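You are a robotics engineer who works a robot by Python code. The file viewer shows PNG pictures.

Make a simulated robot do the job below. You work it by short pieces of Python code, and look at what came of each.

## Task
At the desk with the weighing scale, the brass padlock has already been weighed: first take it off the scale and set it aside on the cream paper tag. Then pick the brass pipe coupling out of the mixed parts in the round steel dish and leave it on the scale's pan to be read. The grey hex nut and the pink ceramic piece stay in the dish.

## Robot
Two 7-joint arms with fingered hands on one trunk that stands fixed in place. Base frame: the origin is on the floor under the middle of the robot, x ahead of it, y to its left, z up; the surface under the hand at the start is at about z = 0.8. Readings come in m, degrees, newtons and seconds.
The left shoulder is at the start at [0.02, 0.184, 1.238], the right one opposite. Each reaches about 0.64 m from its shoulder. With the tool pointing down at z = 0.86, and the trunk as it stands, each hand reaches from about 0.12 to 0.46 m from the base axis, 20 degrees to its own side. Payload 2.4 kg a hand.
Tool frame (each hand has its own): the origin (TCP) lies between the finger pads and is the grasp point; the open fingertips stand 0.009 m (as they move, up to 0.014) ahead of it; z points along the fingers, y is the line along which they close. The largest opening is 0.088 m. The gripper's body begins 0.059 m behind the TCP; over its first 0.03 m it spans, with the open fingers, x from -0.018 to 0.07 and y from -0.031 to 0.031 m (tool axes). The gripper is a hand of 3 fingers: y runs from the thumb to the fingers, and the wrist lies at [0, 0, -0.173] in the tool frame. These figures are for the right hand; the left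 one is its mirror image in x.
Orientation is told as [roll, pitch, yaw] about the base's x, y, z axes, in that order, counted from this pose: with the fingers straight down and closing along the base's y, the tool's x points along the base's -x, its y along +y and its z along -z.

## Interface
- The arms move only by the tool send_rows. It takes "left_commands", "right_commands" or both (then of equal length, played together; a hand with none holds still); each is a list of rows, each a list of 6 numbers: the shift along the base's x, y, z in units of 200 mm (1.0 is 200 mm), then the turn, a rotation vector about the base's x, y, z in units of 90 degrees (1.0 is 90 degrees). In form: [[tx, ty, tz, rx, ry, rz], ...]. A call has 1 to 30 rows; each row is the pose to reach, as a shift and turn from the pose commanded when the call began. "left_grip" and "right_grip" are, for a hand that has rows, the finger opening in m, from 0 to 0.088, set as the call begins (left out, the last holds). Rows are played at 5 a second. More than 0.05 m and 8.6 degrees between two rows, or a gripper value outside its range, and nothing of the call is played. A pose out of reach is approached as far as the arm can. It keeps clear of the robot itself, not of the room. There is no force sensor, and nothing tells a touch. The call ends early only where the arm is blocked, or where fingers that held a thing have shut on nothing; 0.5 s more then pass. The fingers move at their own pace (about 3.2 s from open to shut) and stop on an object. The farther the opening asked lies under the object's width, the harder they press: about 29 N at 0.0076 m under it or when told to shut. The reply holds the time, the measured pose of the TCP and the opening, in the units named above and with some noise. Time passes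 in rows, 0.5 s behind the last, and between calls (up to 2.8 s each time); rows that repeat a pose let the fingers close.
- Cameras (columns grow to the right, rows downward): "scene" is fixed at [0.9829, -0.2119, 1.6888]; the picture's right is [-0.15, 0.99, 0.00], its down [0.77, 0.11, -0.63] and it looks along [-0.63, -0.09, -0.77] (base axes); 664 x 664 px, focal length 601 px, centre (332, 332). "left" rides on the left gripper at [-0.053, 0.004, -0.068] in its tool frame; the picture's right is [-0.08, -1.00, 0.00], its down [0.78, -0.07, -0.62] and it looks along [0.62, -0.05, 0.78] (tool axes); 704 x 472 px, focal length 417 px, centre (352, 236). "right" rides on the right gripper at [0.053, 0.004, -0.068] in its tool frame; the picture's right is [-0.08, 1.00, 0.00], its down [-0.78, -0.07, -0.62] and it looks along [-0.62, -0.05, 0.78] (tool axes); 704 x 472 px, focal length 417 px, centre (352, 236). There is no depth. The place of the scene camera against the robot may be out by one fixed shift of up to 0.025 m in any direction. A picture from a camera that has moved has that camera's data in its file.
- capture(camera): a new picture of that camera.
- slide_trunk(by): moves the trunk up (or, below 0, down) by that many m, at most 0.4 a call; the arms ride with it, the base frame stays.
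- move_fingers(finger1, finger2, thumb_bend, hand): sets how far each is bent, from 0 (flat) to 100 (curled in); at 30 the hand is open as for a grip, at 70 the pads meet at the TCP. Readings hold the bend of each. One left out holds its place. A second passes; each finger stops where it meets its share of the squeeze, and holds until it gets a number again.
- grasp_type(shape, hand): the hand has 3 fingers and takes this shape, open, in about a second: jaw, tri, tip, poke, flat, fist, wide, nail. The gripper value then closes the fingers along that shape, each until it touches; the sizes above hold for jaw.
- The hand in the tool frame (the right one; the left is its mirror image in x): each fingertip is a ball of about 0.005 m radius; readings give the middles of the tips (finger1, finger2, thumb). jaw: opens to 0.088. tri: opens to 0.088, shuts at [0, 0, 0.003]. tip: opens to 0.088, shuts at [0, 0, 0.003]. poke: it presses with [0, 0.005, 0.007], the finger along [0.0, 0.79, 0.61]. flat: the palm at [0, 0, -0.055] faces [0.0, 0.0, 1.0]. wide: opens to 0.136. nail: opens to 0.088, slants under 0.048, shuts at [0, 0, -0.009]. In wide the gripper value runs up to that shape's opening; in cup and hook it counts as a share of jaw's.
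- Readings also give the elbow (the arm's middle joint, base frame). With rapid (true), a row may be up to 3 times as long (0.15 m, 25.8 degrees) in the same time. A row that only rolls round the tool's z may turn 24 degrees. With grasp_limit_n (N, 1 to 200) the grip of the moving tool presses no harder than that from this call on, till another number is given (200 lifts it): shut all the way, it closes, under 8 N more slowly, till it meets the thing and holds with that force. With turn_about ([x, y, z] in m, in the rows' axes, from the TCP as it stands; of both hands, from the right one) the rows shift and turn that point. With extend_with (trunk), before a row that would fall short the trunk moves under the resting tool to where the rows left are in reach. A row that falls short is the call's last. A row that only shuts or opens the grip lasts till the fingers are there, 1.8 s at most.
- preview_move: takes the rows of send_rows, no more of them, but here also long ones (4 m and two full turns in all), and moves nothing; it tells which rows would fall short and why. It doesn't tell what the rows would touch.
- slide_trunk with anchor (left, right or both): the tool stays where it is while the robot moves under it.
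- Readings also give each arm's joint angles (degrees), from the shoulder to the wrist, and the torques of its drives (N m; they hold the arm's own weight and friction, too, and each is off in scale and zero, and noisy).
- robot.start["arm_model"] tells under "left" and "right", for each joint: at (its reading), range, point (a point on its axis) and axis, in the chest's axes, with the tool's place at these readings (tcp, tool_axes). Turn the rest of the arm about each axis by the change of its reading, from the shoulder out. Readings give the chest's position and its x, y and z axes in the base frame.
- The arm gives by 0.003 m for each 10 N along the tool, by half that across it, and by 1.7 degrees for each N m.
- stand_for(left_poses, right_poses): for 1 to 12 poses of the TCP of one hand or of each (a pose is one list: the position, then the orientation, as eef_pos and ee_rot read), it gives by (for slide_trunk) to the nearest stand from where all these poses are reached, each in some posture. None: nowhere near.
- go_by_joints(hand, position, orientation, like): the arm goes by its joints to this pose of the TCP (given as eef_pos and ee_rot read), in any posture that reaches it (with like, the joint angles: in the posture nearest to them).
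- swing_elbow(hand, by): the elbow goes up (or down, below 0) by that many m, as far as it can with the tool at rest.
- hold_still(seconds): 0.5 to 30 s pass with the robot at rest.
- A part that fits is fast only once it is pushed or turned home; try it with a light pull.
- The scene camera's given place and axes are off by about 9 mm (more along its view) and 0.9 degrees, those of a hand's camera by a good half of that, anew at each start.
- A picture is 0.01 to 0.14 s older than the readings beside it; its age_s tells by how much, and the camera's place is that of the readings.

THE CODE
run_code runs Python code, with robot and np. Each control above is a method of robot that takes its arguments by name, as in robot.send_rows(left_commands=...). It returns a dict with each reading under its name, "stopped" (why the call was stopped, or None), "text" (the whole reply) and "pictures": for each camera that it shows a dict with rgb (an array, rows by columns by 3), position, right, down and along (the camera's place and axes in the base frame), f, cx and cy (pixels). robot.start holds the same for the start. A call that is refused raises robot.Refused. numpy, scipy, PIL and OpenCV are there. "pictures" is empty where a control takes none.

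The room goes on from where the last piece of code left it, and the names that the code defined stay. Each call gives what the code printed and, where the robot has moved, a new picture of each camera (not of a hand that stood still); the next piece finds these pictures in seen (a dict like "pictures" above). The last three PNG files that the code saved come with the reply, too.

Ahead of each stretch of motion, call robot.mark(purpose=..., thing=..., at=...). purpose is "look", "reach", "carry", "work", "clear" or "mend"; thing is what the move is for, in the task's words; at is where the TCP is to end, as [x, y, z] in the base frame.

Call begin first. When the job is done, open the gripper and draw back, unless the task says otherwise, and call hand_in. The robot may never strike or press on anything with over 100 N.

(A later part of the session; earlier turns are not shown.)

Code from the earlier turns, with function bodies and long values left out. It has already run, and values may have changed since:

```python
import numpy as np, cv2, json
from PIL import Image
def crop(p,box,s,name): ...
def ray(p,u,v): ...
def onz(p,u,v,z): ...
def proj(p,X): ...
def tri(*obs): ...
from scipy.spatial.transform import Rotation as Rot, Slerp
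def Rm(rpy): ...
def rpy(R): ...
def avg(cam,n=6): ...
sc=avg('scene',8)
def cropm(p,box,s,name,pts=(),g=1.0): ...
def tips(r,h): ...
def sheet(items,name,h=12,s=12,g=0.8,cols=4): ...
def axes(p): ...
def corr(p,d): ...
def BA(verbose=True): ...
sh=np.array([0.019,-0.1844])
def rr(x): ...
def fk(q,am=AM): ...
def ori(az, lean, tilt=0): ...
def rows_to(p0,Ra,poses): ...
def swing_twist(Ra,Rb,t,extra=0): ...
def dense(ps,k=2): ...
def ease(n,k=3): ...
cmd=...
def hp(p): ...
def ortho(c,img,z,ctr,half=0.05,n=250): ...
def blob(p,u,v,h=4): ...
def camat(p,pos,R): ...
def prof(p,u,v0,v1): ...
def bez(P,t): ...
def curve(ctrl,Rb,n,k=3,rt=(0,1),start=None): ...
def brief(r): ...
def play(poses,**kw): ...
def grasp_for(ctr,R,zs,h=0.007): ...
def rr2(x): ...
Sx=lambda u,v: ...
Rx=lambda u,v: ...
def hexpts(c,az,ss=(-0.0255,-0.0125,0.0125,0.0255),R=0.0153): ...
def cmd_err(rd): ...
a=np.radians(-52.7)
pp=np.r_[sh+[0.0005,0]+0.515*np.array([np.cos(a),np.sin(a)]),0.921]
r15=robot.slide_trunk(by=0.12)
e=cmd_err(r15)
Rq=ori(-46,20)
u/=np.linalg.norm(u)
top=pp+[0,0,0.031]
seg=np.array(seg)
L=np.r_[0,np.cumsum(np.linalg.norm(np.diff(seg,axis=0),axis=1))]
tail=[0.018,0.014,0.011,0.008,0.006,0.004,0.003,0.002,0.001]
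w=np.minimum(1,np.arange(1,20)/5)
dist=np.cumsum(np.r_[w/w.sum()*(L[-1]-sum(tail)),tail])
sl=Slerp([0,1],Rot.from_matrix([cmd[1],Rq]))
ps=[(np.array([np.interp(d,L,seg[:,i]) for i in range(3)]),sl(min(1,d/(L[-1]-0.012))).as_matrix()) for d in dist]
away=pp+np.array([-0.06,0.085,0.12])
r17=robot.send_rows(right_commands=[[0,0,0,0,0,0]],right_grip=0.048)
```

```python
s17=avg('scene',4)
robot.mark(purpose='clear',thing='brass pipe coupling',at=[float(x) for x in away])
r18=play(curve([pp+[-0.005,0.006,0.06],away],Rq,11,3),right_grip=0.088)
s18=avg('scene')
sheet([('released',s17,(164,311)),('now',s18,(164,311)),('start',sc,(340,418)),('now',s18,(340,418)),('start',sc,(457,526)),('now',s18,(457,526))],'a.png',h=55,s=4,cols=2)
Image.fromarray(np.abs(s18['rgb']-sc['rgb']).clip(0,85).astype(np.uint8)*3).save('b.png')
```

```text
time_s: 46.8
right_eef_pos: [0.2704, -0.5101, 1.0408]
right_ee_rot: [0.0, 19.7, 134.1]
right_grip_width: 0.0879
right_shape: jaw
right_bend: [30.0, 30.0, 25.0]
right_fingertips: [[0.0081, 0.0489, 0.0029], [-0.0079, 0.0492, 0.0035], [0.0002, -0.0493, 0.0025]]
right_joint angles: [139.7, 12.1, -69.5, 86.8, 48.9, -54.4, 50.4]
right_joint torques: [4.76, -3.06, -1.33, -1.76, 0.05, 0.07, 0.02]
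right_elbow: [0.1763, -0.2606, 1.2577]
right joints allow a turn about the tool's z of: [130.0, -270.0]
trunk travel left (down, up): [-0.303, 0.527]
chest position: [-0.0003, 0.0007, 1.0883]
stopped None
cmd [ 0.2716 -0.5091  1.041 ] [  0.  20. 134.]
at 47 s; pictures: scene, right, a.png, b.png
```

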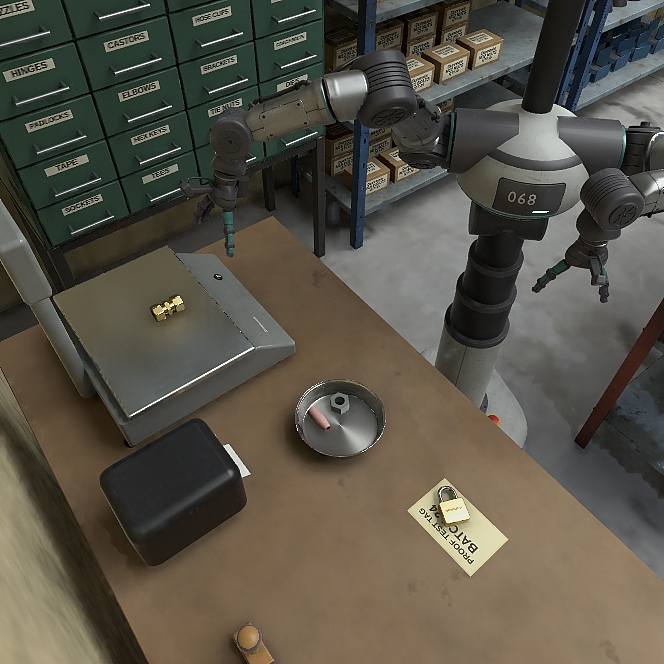

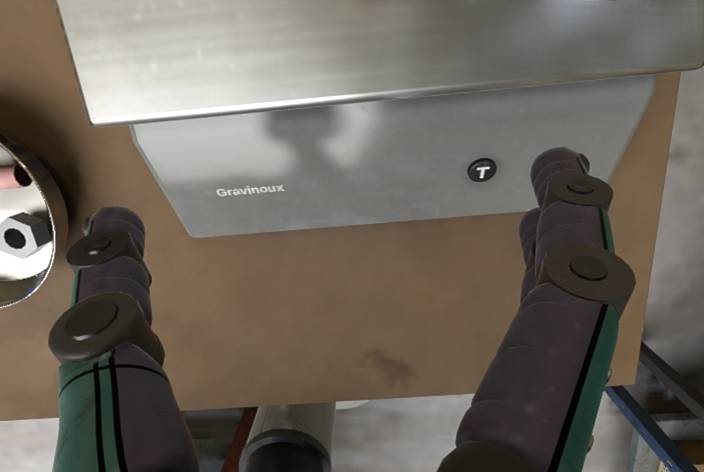

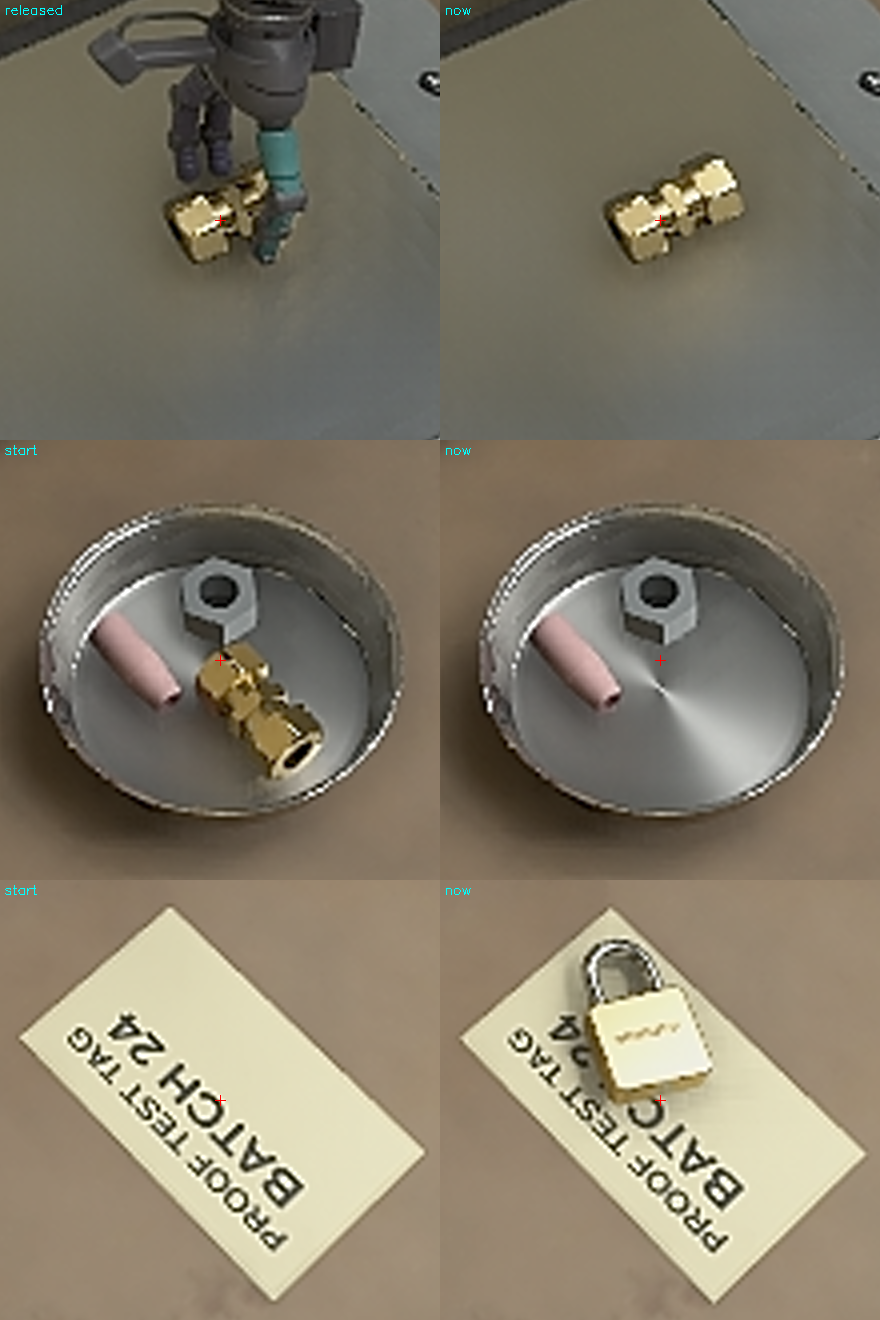

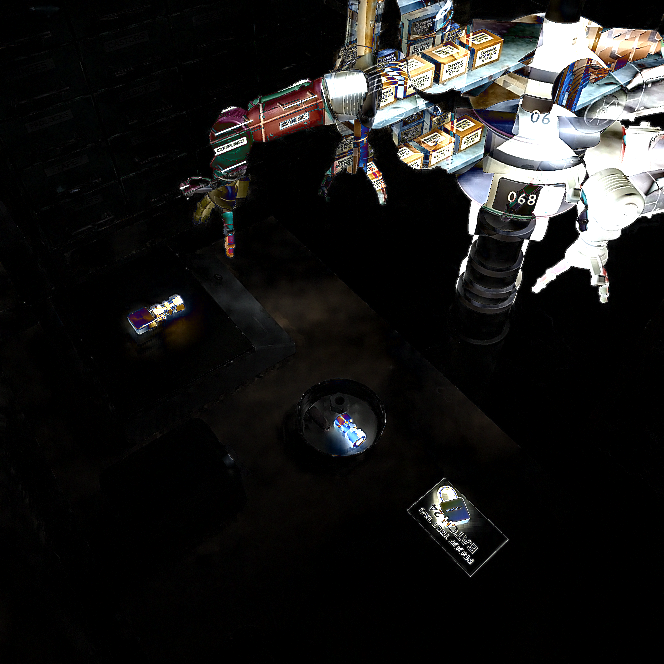

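Request:
hand_in()

```text
Handed in.
```

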